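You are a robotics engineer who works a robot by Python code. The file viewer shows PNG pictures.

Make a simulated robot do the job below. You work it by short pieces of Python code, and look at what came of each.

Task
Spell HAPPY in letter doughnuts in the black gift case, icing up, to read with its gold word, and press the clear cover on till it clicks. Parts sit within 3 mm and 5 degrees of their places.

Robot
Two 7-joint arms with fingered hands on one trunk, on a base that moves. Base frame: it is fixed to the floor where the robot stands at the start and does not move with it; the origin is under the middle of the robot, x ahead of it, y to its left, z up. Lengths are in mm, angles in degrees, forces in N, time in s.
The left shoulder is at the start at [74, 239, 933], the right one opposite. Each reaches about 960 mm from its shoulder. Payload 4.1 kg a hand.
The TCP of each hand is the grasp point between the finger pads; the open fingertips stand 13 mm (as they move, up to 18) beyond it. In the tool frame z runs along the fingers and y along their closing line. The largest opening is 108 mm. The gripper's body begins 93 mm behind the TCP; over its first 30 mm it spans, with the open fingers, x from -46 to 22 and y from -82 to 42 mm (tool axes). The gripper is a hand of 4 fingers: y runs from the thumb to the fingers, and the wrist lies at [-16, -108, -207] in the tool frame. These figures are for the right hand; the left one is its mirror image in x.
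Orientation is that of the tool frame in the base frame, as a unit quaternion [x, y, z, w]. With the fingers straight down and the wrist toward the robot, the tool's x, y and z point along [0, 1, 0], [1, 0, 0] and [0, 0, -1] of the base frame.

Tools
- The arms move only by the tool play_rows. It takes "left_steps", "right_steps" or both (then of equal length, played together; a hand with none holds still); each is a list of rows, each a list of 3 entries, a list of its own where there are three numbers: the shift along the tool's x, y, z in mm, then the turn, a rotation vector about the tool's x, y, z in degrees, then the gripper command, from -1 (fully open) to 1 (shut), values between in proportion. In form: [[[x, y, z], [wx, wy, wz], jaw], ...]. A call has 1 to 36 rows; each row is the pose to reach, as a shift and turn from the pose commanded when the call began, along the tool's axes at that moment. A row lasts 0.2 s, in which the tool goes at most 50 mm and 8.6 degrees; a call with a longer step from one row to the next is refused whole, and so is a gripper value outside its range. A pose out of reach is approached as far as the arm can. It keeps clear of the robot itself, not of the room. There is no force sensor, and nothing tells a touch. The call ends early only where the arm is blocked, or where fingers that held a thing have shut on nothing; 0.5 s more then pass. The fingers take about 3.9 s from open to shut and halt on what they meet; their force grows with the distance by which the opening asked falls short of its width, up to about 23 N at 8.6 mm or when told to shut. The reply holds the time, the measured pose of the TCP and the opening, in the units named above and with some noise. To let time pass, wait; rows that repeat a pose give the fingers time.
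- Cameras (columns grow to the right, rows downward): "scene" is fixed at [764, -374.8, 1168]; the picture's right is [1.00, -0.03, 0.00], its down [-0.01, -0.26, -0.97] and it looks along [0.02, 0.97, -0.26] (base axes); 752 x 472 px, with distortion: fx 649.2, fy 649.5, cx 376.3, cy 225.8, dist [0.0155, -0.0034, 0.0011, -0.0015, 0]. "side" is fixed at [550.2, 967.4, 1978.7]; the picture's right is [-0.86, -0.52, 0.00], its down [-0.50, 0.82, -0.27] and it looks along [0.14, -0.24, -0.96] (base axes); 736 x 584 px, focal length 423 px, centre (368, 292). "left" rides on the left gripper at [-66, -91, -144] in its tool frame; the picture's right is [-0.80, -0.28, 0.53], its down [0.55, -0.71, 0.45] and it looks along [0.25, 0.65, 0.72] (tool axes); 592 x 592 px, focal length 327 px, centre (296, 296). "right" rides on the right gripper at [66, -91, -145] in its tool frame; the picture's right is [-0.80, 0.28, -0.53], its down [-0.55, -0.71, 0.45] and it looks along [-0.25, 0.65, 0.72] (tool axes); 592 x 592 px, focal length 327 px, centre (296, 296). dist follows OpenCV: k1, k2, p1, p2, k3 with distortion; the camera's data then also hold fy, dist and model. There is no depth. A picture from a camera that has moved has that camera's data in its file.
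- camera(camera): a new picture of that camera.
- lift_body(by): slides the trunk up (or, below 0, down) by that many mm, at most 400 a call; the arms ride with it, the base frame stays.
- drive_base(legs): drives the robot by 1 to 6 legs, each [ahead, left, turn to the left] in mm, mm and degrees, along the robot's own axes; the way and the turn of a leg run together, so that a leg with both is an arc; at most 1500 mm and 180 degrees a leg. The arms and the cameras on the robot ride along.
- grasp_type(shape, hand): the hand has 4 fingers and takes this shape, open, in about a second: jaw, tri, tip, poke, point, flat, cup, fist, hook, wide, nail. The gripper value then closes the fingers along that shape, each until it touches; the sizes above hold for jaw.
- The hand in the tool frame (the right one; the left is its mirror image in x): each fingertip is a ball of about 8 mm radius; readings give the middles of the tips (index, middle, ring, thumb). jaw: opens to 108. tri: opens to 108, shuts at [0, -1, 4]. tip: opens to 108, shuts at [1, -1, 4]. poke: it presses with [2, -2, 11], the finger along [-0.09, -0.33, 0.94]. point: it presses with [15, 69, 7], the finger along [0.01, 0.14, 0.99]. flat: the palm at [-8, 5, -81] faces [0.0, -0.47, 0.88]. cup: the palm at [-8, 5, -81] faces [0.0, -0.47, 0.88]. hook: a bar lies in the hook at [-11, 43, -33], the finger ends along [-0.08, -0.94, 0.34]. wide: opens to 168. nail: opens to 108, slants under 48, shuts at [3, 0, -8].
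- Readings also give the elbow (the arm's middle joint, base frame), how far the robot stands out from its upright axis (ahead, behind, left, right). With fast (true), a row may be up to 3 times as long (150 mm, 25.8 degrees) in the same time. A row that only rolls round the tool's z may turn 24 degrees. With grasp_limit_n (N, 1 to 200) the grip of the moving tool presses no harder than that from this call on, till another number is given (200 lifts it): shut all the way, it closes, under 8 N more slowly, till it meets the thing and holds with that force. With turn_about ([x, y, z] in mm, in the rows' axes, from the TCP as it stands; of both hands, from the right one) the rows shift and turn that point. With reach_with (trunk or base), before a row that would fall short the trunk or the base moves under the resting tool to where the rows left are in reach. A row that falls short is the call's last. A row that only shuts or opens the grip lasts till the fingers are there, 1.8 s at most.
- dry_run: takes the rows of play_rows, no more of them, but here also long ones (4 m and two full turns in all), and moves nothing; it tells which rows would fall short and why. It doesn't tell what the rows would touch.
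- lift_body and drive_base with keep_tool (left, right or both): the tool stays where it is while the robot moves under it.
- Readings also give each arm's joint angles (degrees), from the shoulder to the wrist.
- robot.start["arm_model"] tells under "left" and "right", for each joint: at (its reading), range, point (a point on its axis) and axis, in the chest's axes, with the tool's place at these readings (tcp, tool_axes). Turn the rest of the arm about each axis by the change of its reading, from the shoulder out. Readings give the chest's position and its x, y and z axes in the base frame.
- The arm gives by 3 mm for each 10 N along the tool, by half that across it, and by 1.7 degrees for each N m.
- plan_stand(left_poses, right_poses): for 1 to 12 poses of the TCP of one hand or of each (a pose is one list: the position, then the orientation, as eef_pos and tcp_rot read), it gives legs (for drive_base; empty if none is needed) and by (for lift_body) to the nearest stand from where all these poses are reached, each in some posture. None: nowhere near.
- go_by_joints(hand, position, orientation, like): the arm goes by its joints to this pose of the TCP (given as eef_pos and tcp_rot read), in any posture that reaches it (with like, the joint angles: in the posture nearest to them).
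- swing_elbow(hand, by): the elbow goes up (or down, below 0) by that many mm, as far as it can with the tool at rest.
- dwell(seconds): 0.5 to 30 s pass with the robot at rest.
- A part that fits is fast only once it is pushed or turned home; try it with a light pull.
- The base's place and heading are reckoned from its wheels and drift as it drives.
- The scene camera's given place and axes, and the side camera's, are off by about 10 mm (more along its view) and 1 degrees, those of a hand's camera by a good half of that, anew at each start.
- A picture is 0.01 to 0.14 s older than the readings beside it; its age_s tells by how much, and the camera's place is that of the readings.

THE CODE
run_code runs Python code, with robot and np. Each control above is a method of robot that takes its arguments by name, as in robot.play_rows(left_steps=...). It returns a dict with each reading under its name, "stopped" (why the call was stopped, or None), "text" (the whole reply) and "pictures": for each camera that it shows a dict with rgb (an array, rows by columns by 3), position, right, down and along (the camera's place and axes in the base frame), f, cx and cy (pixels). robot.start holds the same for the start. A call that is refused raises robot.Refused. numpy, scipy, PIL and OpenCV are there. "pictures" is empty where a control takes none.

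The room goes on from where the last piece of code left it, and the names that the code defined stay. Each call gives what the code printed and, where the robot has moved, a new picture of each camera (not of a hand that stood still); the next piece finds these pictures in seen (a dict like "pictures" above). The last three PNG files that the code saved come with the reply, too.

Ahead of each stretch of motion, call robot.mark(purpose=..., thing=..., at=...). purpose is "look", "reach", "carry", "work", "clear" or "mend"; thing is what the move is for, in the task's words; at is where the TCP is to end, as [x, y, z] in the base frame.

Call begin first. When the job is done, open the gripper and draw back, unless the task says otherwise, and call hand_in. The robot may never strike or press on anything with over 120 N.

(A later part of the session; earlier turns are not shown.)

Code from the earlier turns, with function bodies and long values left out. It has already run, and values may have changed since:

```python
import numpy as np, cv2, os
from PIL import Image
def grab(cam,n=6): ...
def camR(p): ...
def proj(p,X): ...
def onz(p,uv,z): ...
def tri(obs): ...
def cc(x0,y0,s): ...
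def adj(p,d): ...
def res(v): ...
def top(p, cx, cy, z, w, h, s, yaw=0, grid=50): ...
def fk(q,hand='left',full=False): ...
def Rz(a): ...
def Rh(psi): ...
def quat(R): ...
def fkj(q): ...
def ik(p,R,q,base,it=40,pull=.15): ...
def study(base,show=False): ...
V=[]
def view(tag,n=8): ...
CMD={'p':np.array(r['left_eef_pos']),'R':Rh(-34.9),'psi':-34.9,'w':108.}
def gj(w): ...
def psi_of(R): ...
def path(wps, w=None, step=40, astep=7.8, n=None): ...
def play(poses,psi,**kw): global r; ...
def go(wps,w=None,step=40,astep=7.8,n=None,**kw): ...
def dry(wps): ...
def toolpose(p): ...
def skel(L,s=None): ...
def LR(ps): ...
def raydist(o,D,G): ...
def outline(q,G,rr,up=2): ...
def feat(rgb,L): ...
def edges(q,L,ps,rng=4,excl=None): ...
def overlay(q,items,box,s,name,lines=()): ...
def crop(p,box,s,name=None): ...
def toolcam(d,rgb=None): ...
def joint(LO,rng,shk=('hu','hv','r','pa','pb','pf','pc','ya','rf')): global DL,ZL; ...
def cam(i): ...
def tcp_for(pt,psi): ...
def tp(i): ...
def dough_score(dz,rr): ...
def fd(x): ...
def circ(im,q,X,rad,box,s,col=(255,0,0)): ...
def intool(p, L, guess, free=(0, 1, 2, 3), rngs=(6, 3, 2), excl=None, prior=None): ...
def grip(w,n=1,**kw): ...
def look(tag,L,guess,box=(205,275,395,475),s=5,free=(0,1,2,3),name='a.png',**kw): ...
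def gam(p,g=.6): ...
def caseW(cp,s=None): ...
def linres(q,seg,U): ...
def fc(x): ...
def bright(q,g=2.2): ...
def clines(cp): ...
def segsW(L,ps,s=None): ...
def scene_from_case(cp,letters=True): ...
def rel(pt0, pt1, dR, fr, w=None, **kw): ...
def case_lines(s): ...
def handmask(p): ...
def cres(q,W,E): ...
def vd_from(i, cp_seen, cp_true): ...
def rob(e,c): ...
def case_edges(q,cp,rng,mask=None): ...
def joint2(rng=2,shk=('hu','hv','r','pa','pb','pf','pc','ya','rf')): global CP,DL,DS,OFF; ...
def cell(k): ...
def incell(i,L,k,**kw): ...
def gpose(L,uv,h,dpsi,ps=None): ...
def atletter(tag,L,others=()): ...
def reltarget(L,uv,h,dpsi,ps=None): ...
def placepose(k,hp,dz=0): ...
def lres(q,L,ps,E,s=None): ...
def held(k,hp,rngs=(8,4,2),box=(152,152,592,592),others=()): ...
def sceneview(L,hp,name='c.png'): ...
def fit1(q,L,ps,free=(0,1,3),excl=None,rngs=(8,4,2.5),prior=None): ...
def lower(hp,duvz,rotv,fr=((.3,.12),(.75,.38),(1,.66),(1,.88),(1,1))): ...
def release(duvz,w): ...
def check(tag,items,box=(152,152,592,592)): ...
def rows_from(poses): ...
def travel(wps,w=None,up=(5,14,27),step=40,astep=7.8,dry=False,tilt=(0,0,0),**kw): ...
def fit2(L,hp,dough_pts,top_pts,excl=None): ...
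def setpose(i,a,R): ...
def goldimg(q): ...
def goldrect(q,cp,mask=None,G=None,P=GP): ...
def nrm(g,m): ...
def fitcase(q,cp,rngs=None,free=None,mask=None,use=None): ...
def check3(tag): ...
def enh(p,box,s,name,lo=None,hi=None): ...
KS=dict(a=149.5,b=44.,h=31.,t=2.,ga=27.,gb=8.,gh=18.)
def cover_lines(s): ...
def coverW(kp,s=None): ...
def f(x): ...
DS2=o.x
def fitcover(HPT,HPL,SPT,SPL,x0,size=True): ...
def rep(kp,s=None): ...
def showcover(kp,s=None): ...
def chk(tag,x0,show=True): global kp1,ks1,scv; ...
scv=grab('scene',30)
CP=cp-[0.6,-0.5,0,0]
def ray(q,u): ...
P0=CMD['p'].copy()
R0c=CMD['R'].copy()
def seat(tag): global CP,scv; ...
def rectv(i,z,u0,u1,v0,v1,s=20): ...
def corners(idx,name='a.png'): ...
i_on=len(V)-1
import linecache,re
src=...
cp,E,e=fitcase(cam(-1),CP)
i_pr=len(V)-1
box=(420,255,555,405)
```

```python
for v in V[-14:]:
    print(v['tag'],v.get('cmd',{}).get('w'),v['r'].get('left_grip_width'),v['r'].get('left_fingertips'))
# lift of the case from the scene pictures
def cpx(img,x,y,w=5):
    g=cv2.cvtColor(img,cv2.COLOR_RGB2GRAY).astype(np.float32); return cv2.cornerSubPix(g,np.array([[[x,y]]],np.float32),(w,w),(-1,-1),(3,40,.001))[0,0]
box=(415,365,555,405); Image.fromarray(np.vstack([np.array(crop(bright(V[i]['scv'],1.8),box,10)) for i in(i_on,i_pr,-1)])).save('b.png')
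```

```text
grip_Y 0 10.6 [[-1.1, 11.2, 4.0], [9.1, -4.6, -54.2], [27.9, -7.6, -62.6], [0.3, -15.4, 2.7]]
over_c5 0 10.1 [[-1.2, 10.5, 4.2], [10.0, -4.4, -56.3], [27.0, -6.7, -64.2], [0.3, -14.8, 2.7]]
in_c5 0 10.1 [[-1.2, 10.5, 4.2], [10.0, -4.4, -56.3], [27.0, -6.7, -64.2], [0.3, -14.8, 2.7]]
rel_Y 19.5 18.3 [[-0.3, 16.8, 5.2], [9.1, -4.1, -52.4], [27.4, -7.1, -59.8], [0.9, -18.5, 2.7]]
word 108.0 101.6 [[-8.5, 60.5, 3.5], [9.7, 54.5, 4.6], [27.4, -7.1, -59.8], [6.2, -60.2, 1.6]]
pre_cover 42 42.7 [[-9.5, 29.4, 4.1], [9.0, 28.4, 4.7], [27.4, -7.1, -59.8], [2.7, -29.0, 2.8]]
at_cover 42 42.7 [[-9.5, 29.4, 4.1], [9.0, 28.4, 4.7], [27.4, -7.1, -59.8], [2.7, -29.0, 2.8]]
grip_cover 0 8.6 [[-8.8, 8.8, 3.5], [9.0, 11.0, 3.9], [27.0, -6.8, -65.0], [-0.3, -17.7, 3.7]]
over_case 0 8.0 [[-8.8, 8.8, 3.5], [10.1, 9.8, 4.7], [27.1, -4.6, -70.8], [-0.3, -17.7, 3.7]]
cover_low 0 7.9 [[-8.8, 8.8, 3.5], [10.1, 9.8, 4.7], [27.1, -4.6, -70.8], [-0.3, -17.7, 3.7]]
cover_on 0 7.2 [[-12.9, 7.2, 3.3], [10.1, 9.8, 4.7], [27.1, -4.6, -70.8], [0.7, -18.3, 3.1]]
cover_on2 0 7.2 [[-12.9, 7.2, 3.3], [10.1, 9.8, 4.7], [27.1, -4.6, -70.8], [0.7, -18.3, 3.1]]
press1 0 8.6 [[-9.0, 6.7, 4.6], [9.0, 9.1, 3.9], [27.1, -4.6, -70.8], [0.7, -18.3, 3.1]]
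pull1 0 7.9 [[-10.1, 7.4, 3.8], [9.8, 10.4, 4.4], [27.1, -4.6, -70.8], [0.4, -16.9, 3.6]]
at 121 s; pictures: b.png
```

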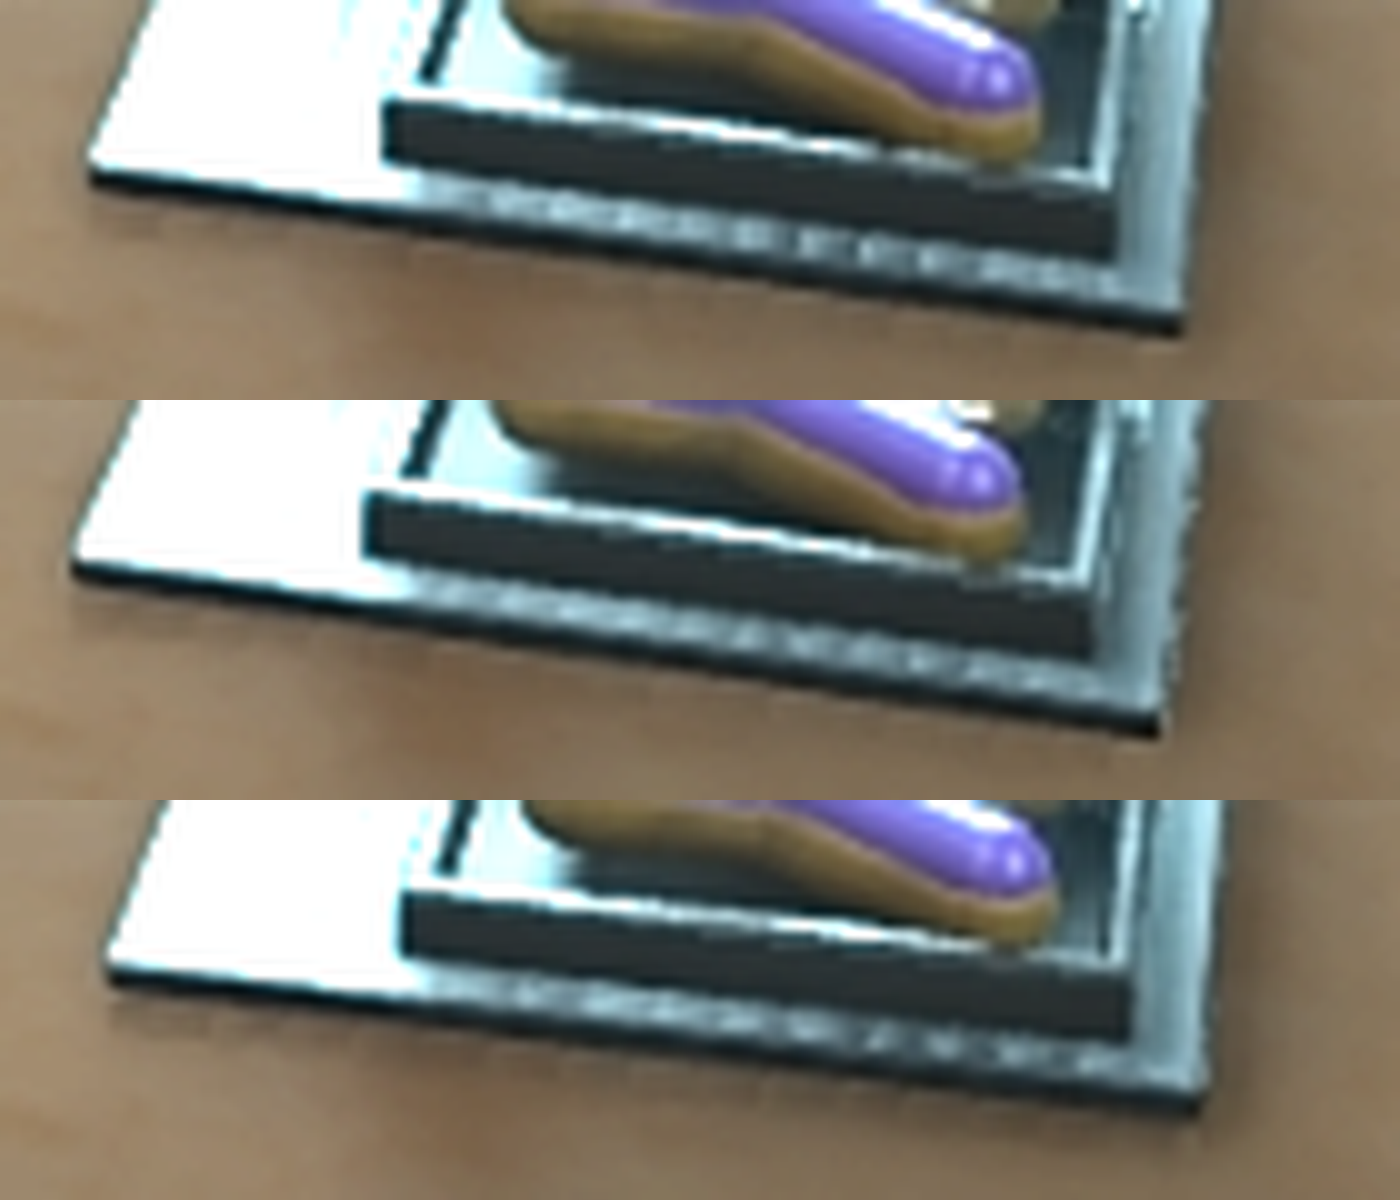

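```python
robot.mark(purpose='work',thing='clear cover',at=[float(x) for x in P0+[0,0,-2.6]])
play([(P0+[0,0,z],R0c,0) for z in(0,-1.5,-2.6)],CMD['psi'])
P1=CMD['p'].copy(); yv=R0c[:,1]
robot.mark(purpose='clear',thing='clear cover',at=[900,450,1000])
play([(P1-yv*d,R0c,36) for d in(1.5,3,4,4)],CMD['psi'])
seat('released'); corners([i_pr,-2,-1])
for k,L in enumerate('HAPPY'): incell(-1,L,k+1,rngs=(4,3,2))
box=(420,255,555,405); Image.fromarray(np.hstack([np.array(crop(V[i]['scv'],box,6)) for i in(-2,-1)])).save('b.png')
```

```text
rows 3 stopped None pos [954.3, 419.5, 853.1] err [-0.53 -1.09  2.72] [ 0.02  0.26 -0.32] w 8.7 
 tips [[-6.9, 7.5, 3.9], [9.8, 10.4, 4.4], [27.1, -4.6, -70.8], [0.4, -16.9, 3.6]] q [16.6, 22.7, 3.7, 89.5, 6.7, -71.4, 25.9] chest [151.0, 398.6, 1303.0]
rows 4 stopped None pos [948.1, 420.5, 850.8] err [-2.79 -0.83  0.52] [ 0.09  0.17 -0.16] w 37.2 
 tips [[-8.0, 25.6, 3.9], [10.5, 25.8, 3.9], [27.2, -6.2, -63.1], [2.0, -28.3, 3.1]] q [15.9, 22.4, 3.7, 90.3, 6.2, -71.7, 26.2] chest [151.1, 398.7, 1303.0]
case seen [-1.33  2.47  0.84  2.09] 102 0.2180402613900092
tcp in case [ 0.09  2.92 44.93] raw tcp - cmd [-2.59 -0.62  1.35]
case [-0.  0.  0.  0.] 102 0.22 | H uvz [-0.67 -0.63  0.  ] yaw -0.72 151 0.11
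case [ 0.  0. -0. -0.] 102 0.22 | A uvz [-0.04  0.06  0.  ] yaw -0.64 53 0.05
case [-0. -0.  0.  0.] 102 0.22 | P uvz [-0.72 -0.64  0.  ] yaw -0.14 120 0.11
case [ 0.  0. -0.  0.] 102 0.22 | P uvz [-1.41  0.54  0.  ] yaw -1.01 359 0.23
case [-0. -0.  0.  0.] 102 0.22 | Y uvz [0.07 0.26 0.  ] yaw 0.29 261 0.13
at 123 s; pictures: scene, left, side, a.png, b.png
```

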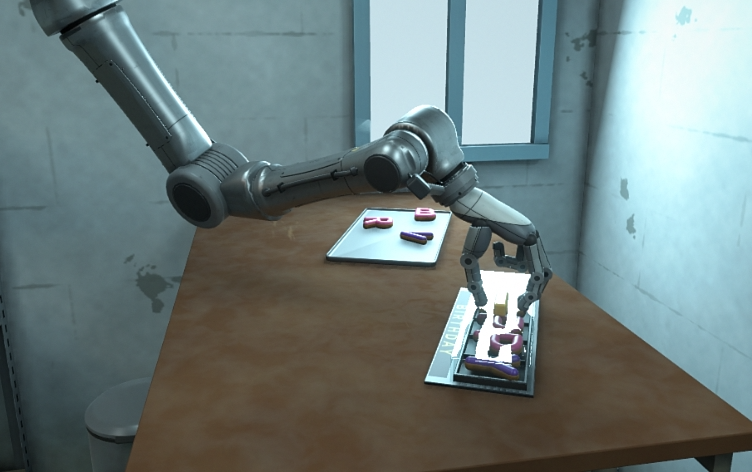

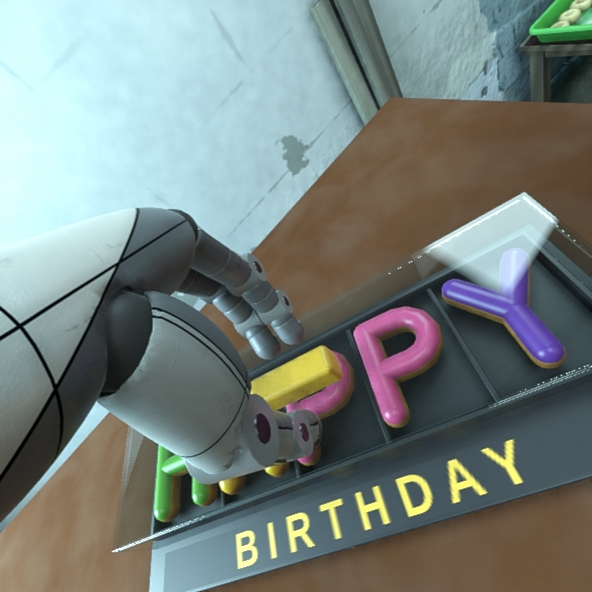

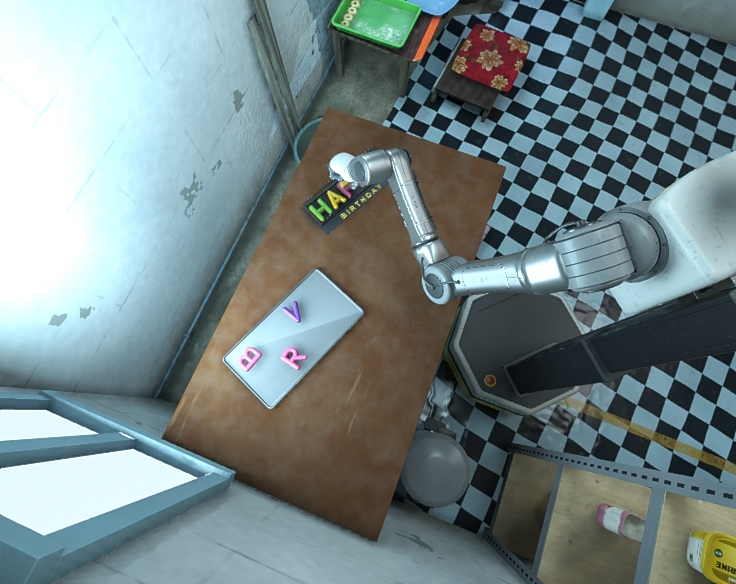

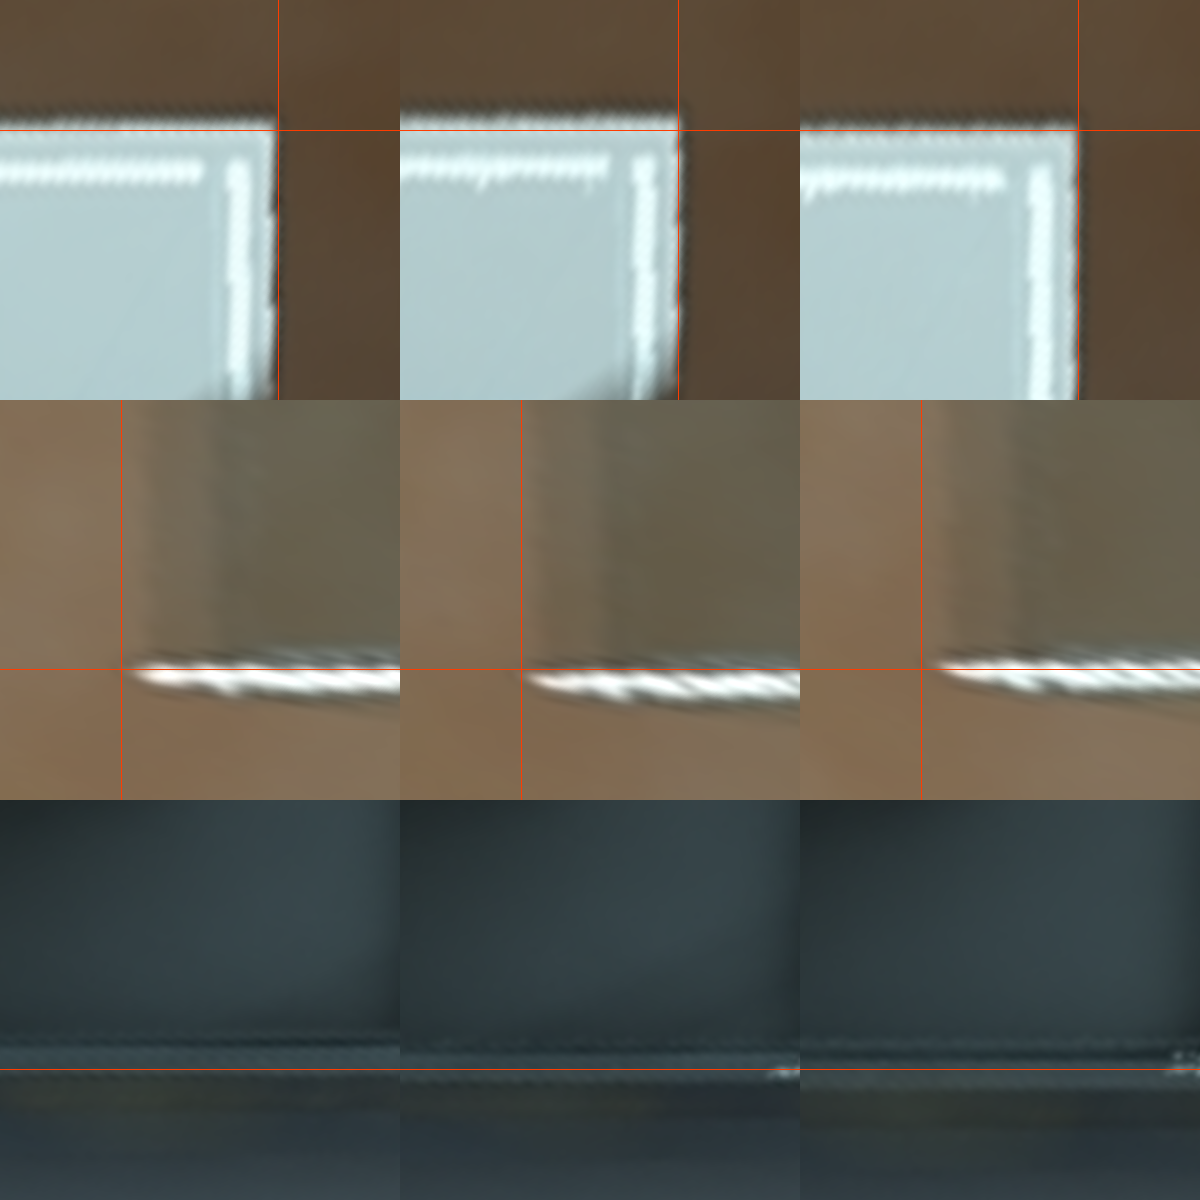

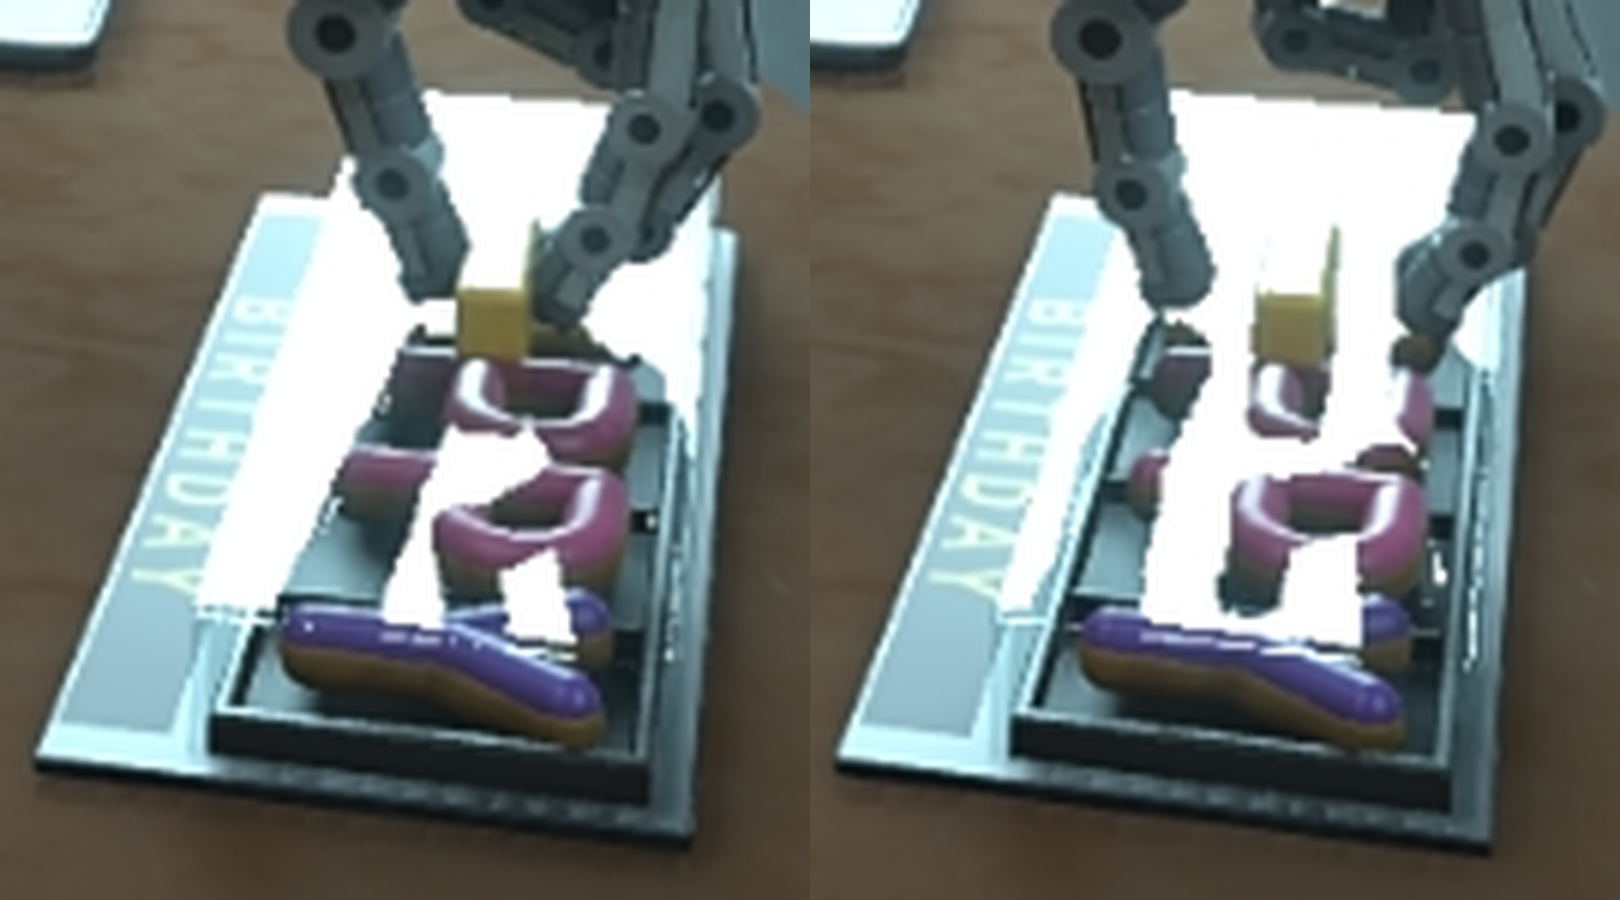

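```python
c=CMD['p']; tgt=(c[0]-5,c[1]+5,c[2]+150,CMD['psi'])
robot.mark(purpose='clear',thing='gift case',at=[float(x) for x in tgt[:3]])
travel([tgt],108)
CP=CP+[-1.5,2,0,2.1]
seat('final')
for k,L in enumerate('HAPPY'): incell(-1,L,k+1,rngs=(4,3,2))
q=bright(cam(-1),1.3)
crop(q,(192,292,592,592),3.5,'a.png')
crop(scv,(310,190,570,410),5,'b.png')
sd=grab('side',12); crop(sd,(270,125,420,250),8,'c.png');
```

```text
rows 8 stopped None pos [942.7, 425.0, 1001.4] err [-3.19 -1.33  1.12] [-0.23  0.1  -0.  ] w 104.1 
 tips [[-10.7, 59.5, 3.4], [8.7, 61.4, 4.5], [26.8, -7.0, -60.2], [6.8, -61.3, 2.2]] q [23.7, 27.7, 7.4, 104.3, 11.6, -95.7, 25.3] chest [151.4, 398.5, 1303.0]
case seen [ 0.38  0.6   1.55 -0.12] 172 0.2629154725810722
tcp in case [ -2.3   -3.83 193.54] raw tcp - cmd [-3.22 -1.34  0.68]
case [-0. -0.  0. -0.] 172 0.26 | H uvz [-0.22 -0.56  0.  ] yaw 1.79 78 0.18
case [ 0.  0. -0.  0.] 172 0.26 | A uvz [-0.21 -1.13  0.  ] yaw -0.72 195 0.2
case [-0. -0.  0. -0.] 172 0.26 | P uvz [-0.94  0.07  0.  ] yaw 1.4 132 0.41
case [ 0.  0. -0.  0.] 172 0.26 | P uvz [-1.88  0.74  0.  ] yaw -3.37 236 0.35
case [-0. -0.  0. -0.] 172 0.26 | Y uvz [0.01 0.46 0.  ] yaw 0.21 212 0.18
at 125 s; pictures: scene, left, side, a.png, b.png, c.png
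```

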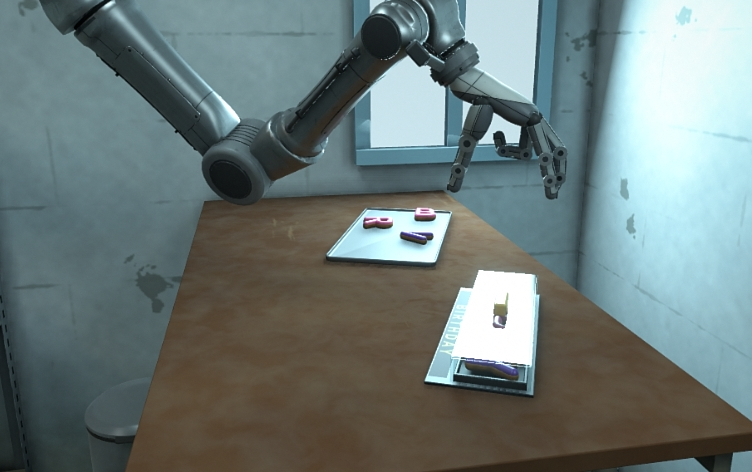

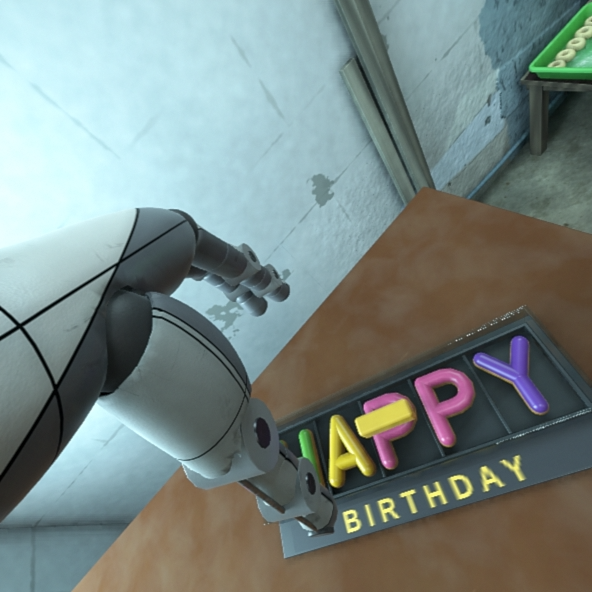

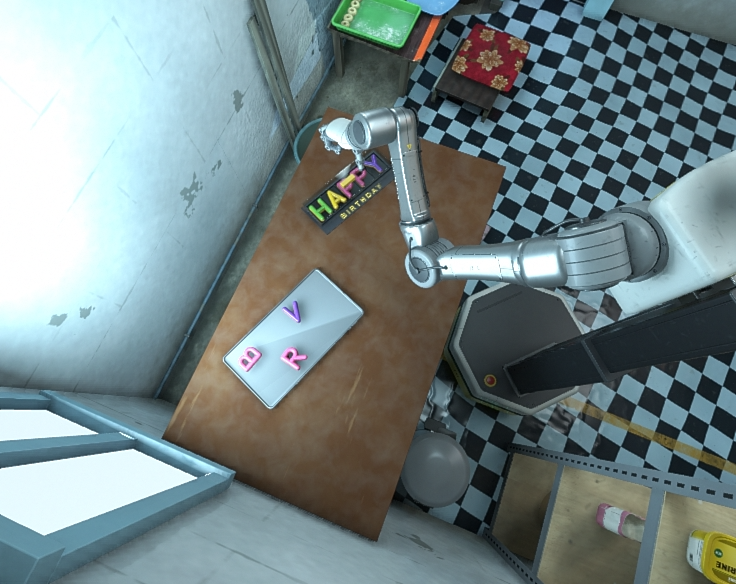

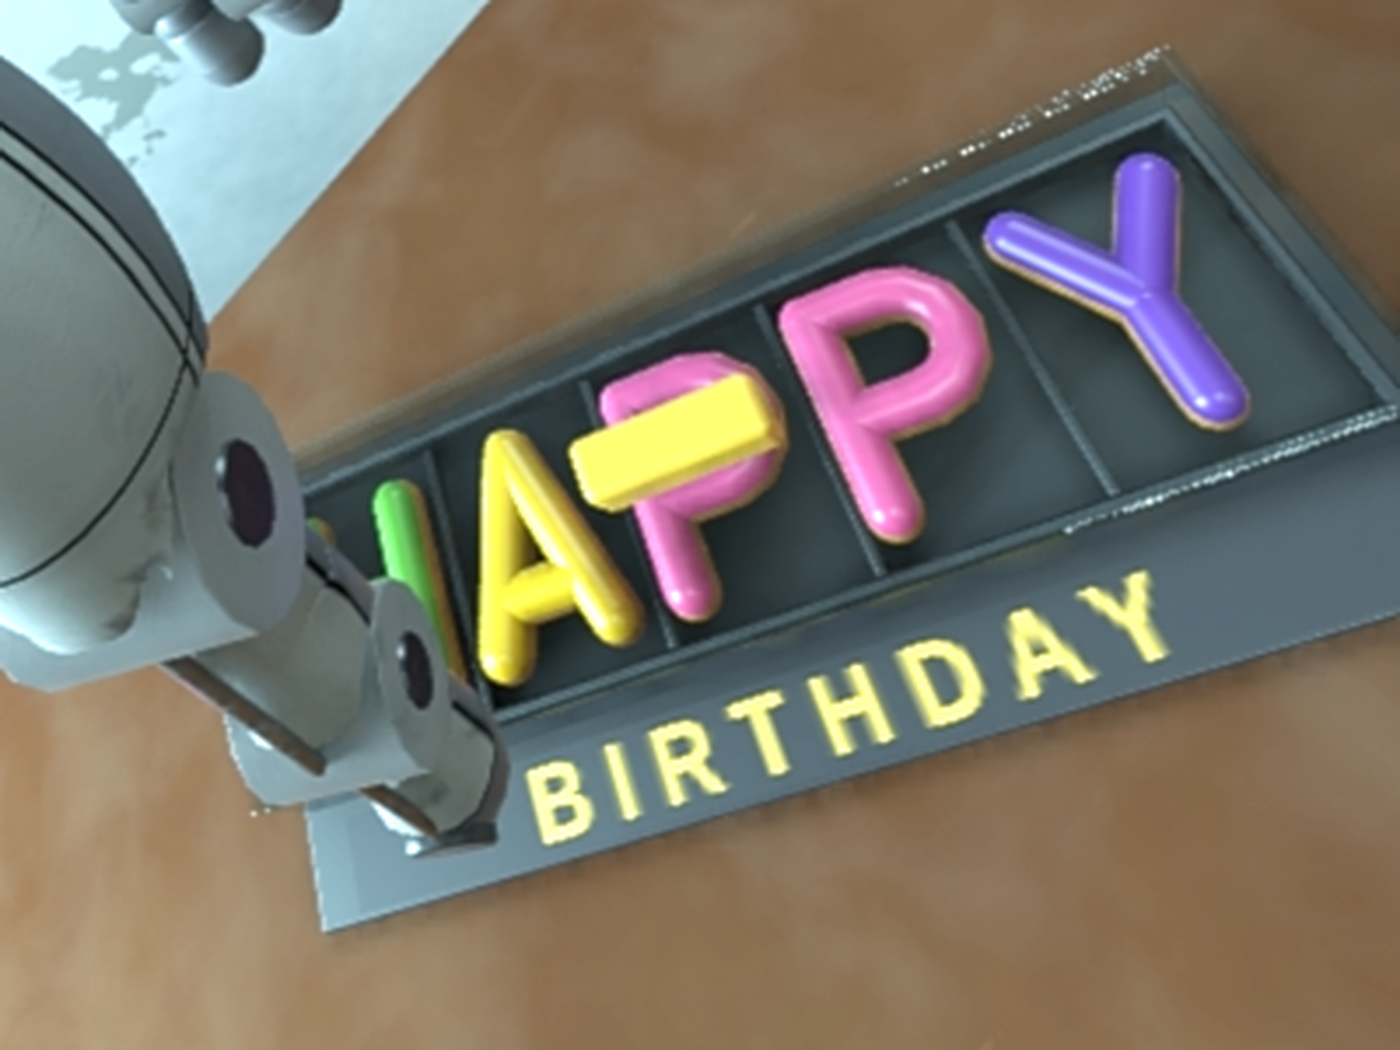

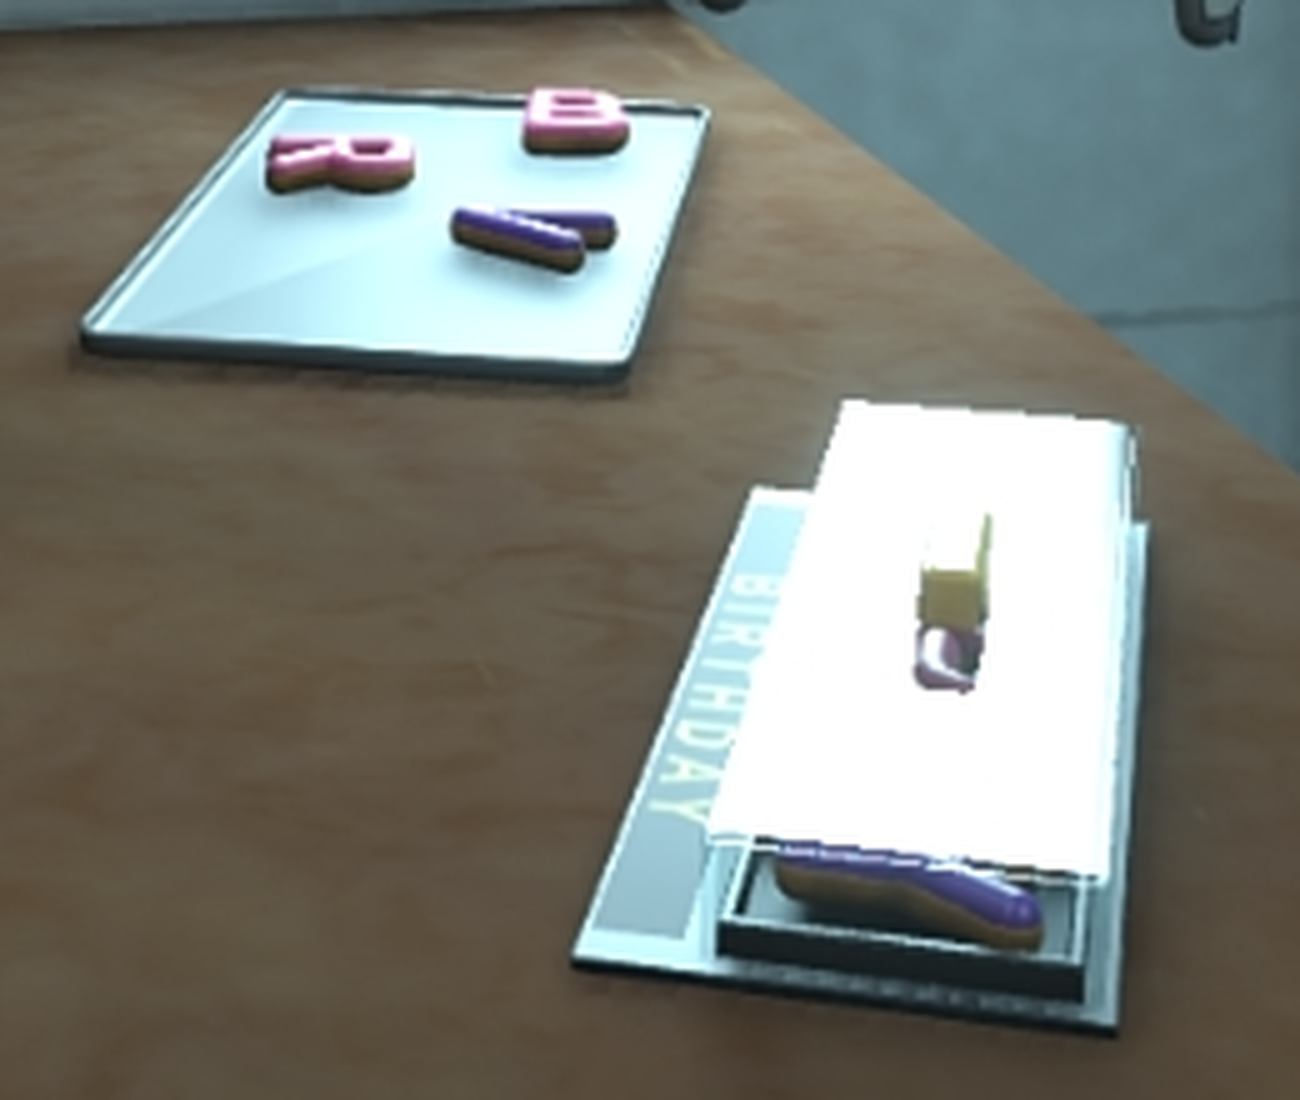

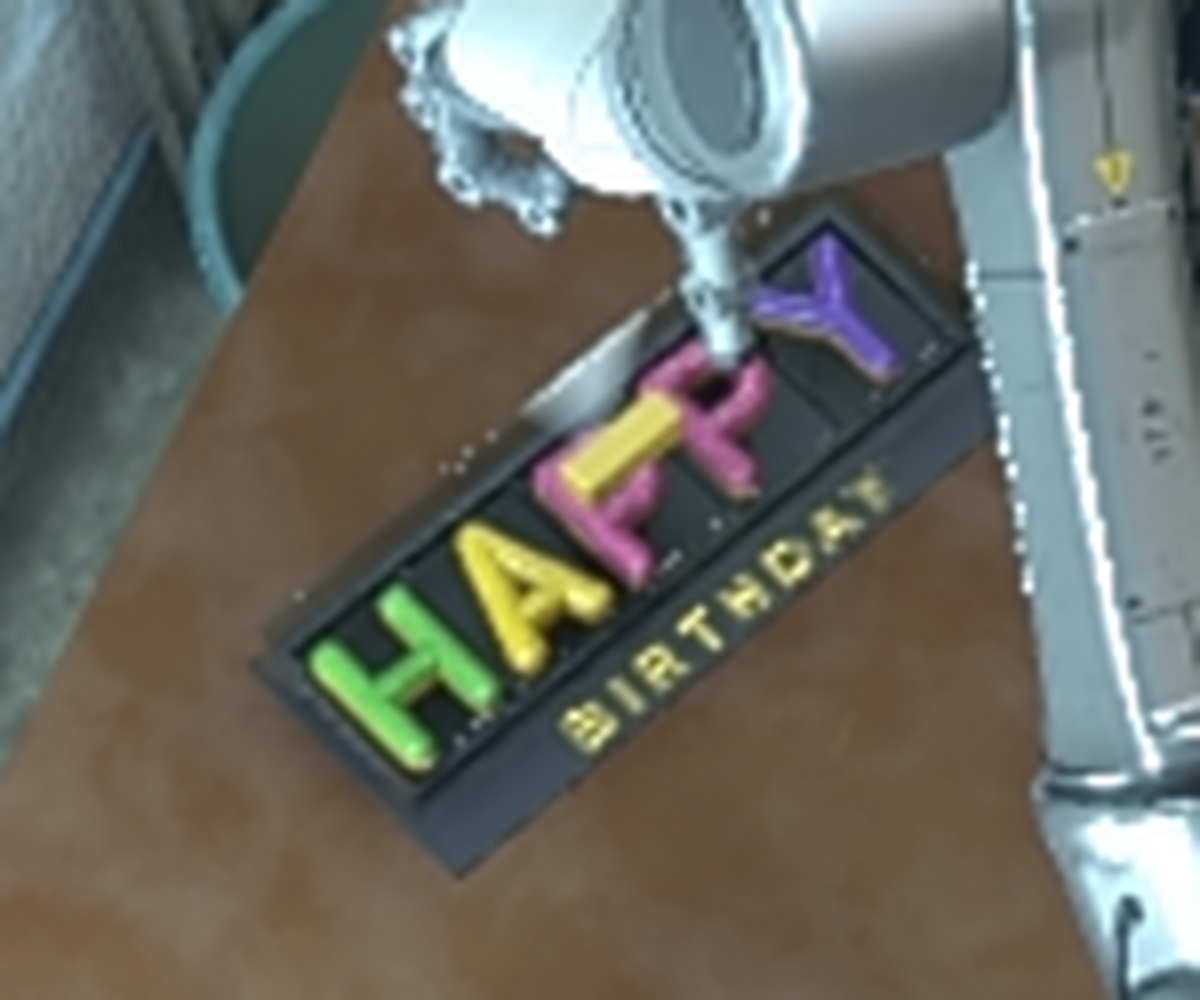

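```python
q=bright(cam(-1),1.3)
its=[(L,np.r_[cell(k+1),CP[3]],None) for k,L in enumerate('HAPPY')]
overlay(q,its,(290,320,570,500),5.5,'a.png')
for rg in((2,1.5,1.2),(6,4,3)): incell(-1,'P',4,rngs=rg)
qs=adj(scv,DS2); kp2=np.r_[CP[:2],CP[2]+32.5,CP[3],0,0]
Ls=[x for k,x in coverW(kp2,KS).items() if k[0] in 'tb']+[x for k,x in caseW(CP).items() if k[:2]=='pl']
overlay(qs,[],(415,260,555,405),7,'b.png',Ls)
Image.fromarray(np.hstack([rectv(i,11,25,90,-40,40,10) for i in(-2,-1)])).save('c.png')
```

```text
case [ 0. -0. -0. -0.] 172 0.26 | P uvz [-1.17  0.24  0.  ] yaw -0.96 157 0.17
case [-0. -0.  0.  0.] 172 0.26 | P uvz [-1.41  0.54  0.  ] yaw -0.98 248 0.4
at 125 s; pictures: a.png, b.png, c.png
```

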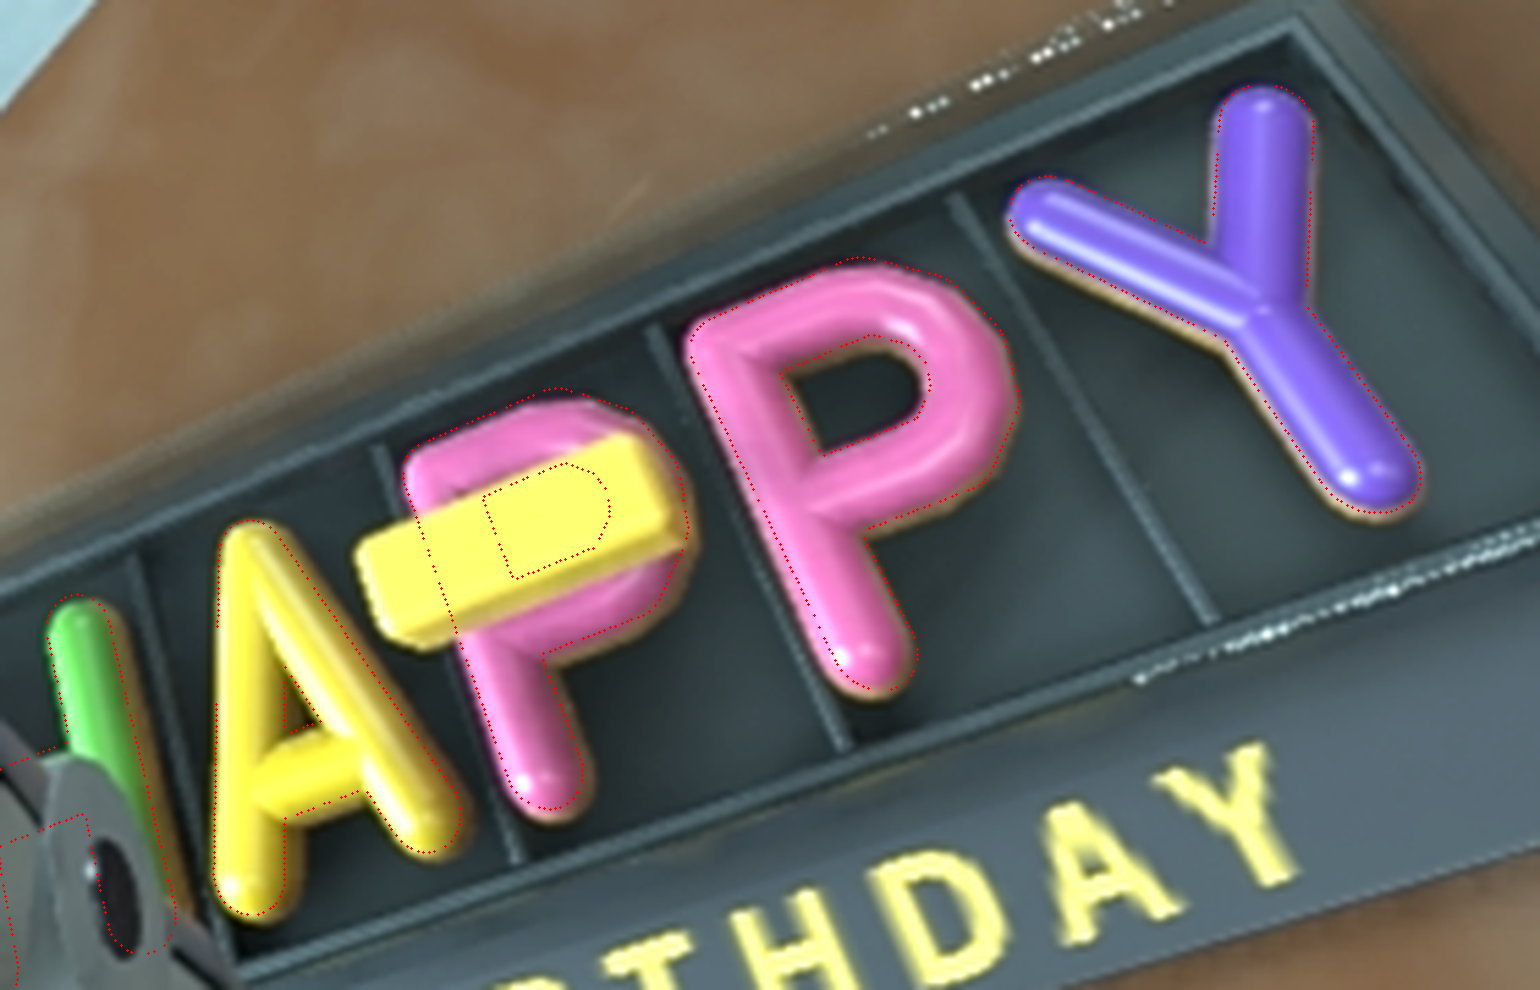

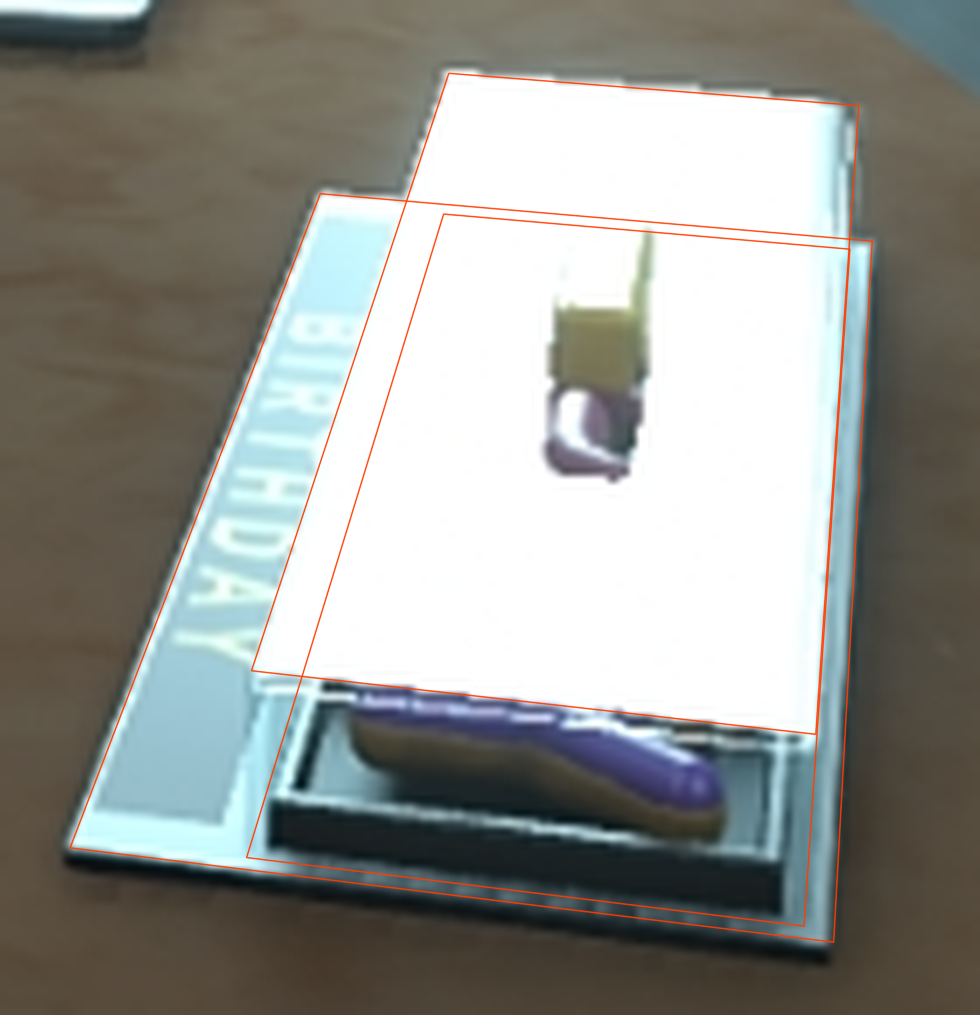

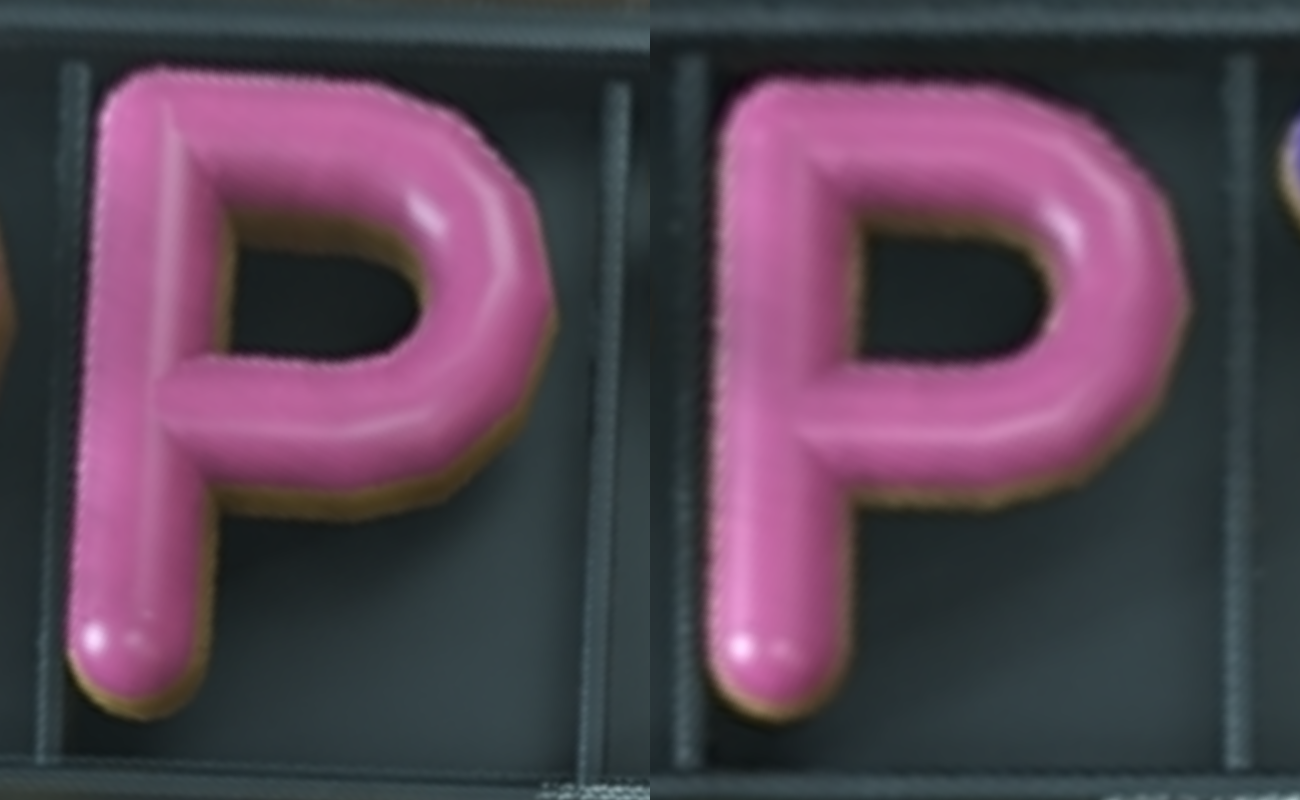

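Request:
hand_in()

```text
Handed in.
```

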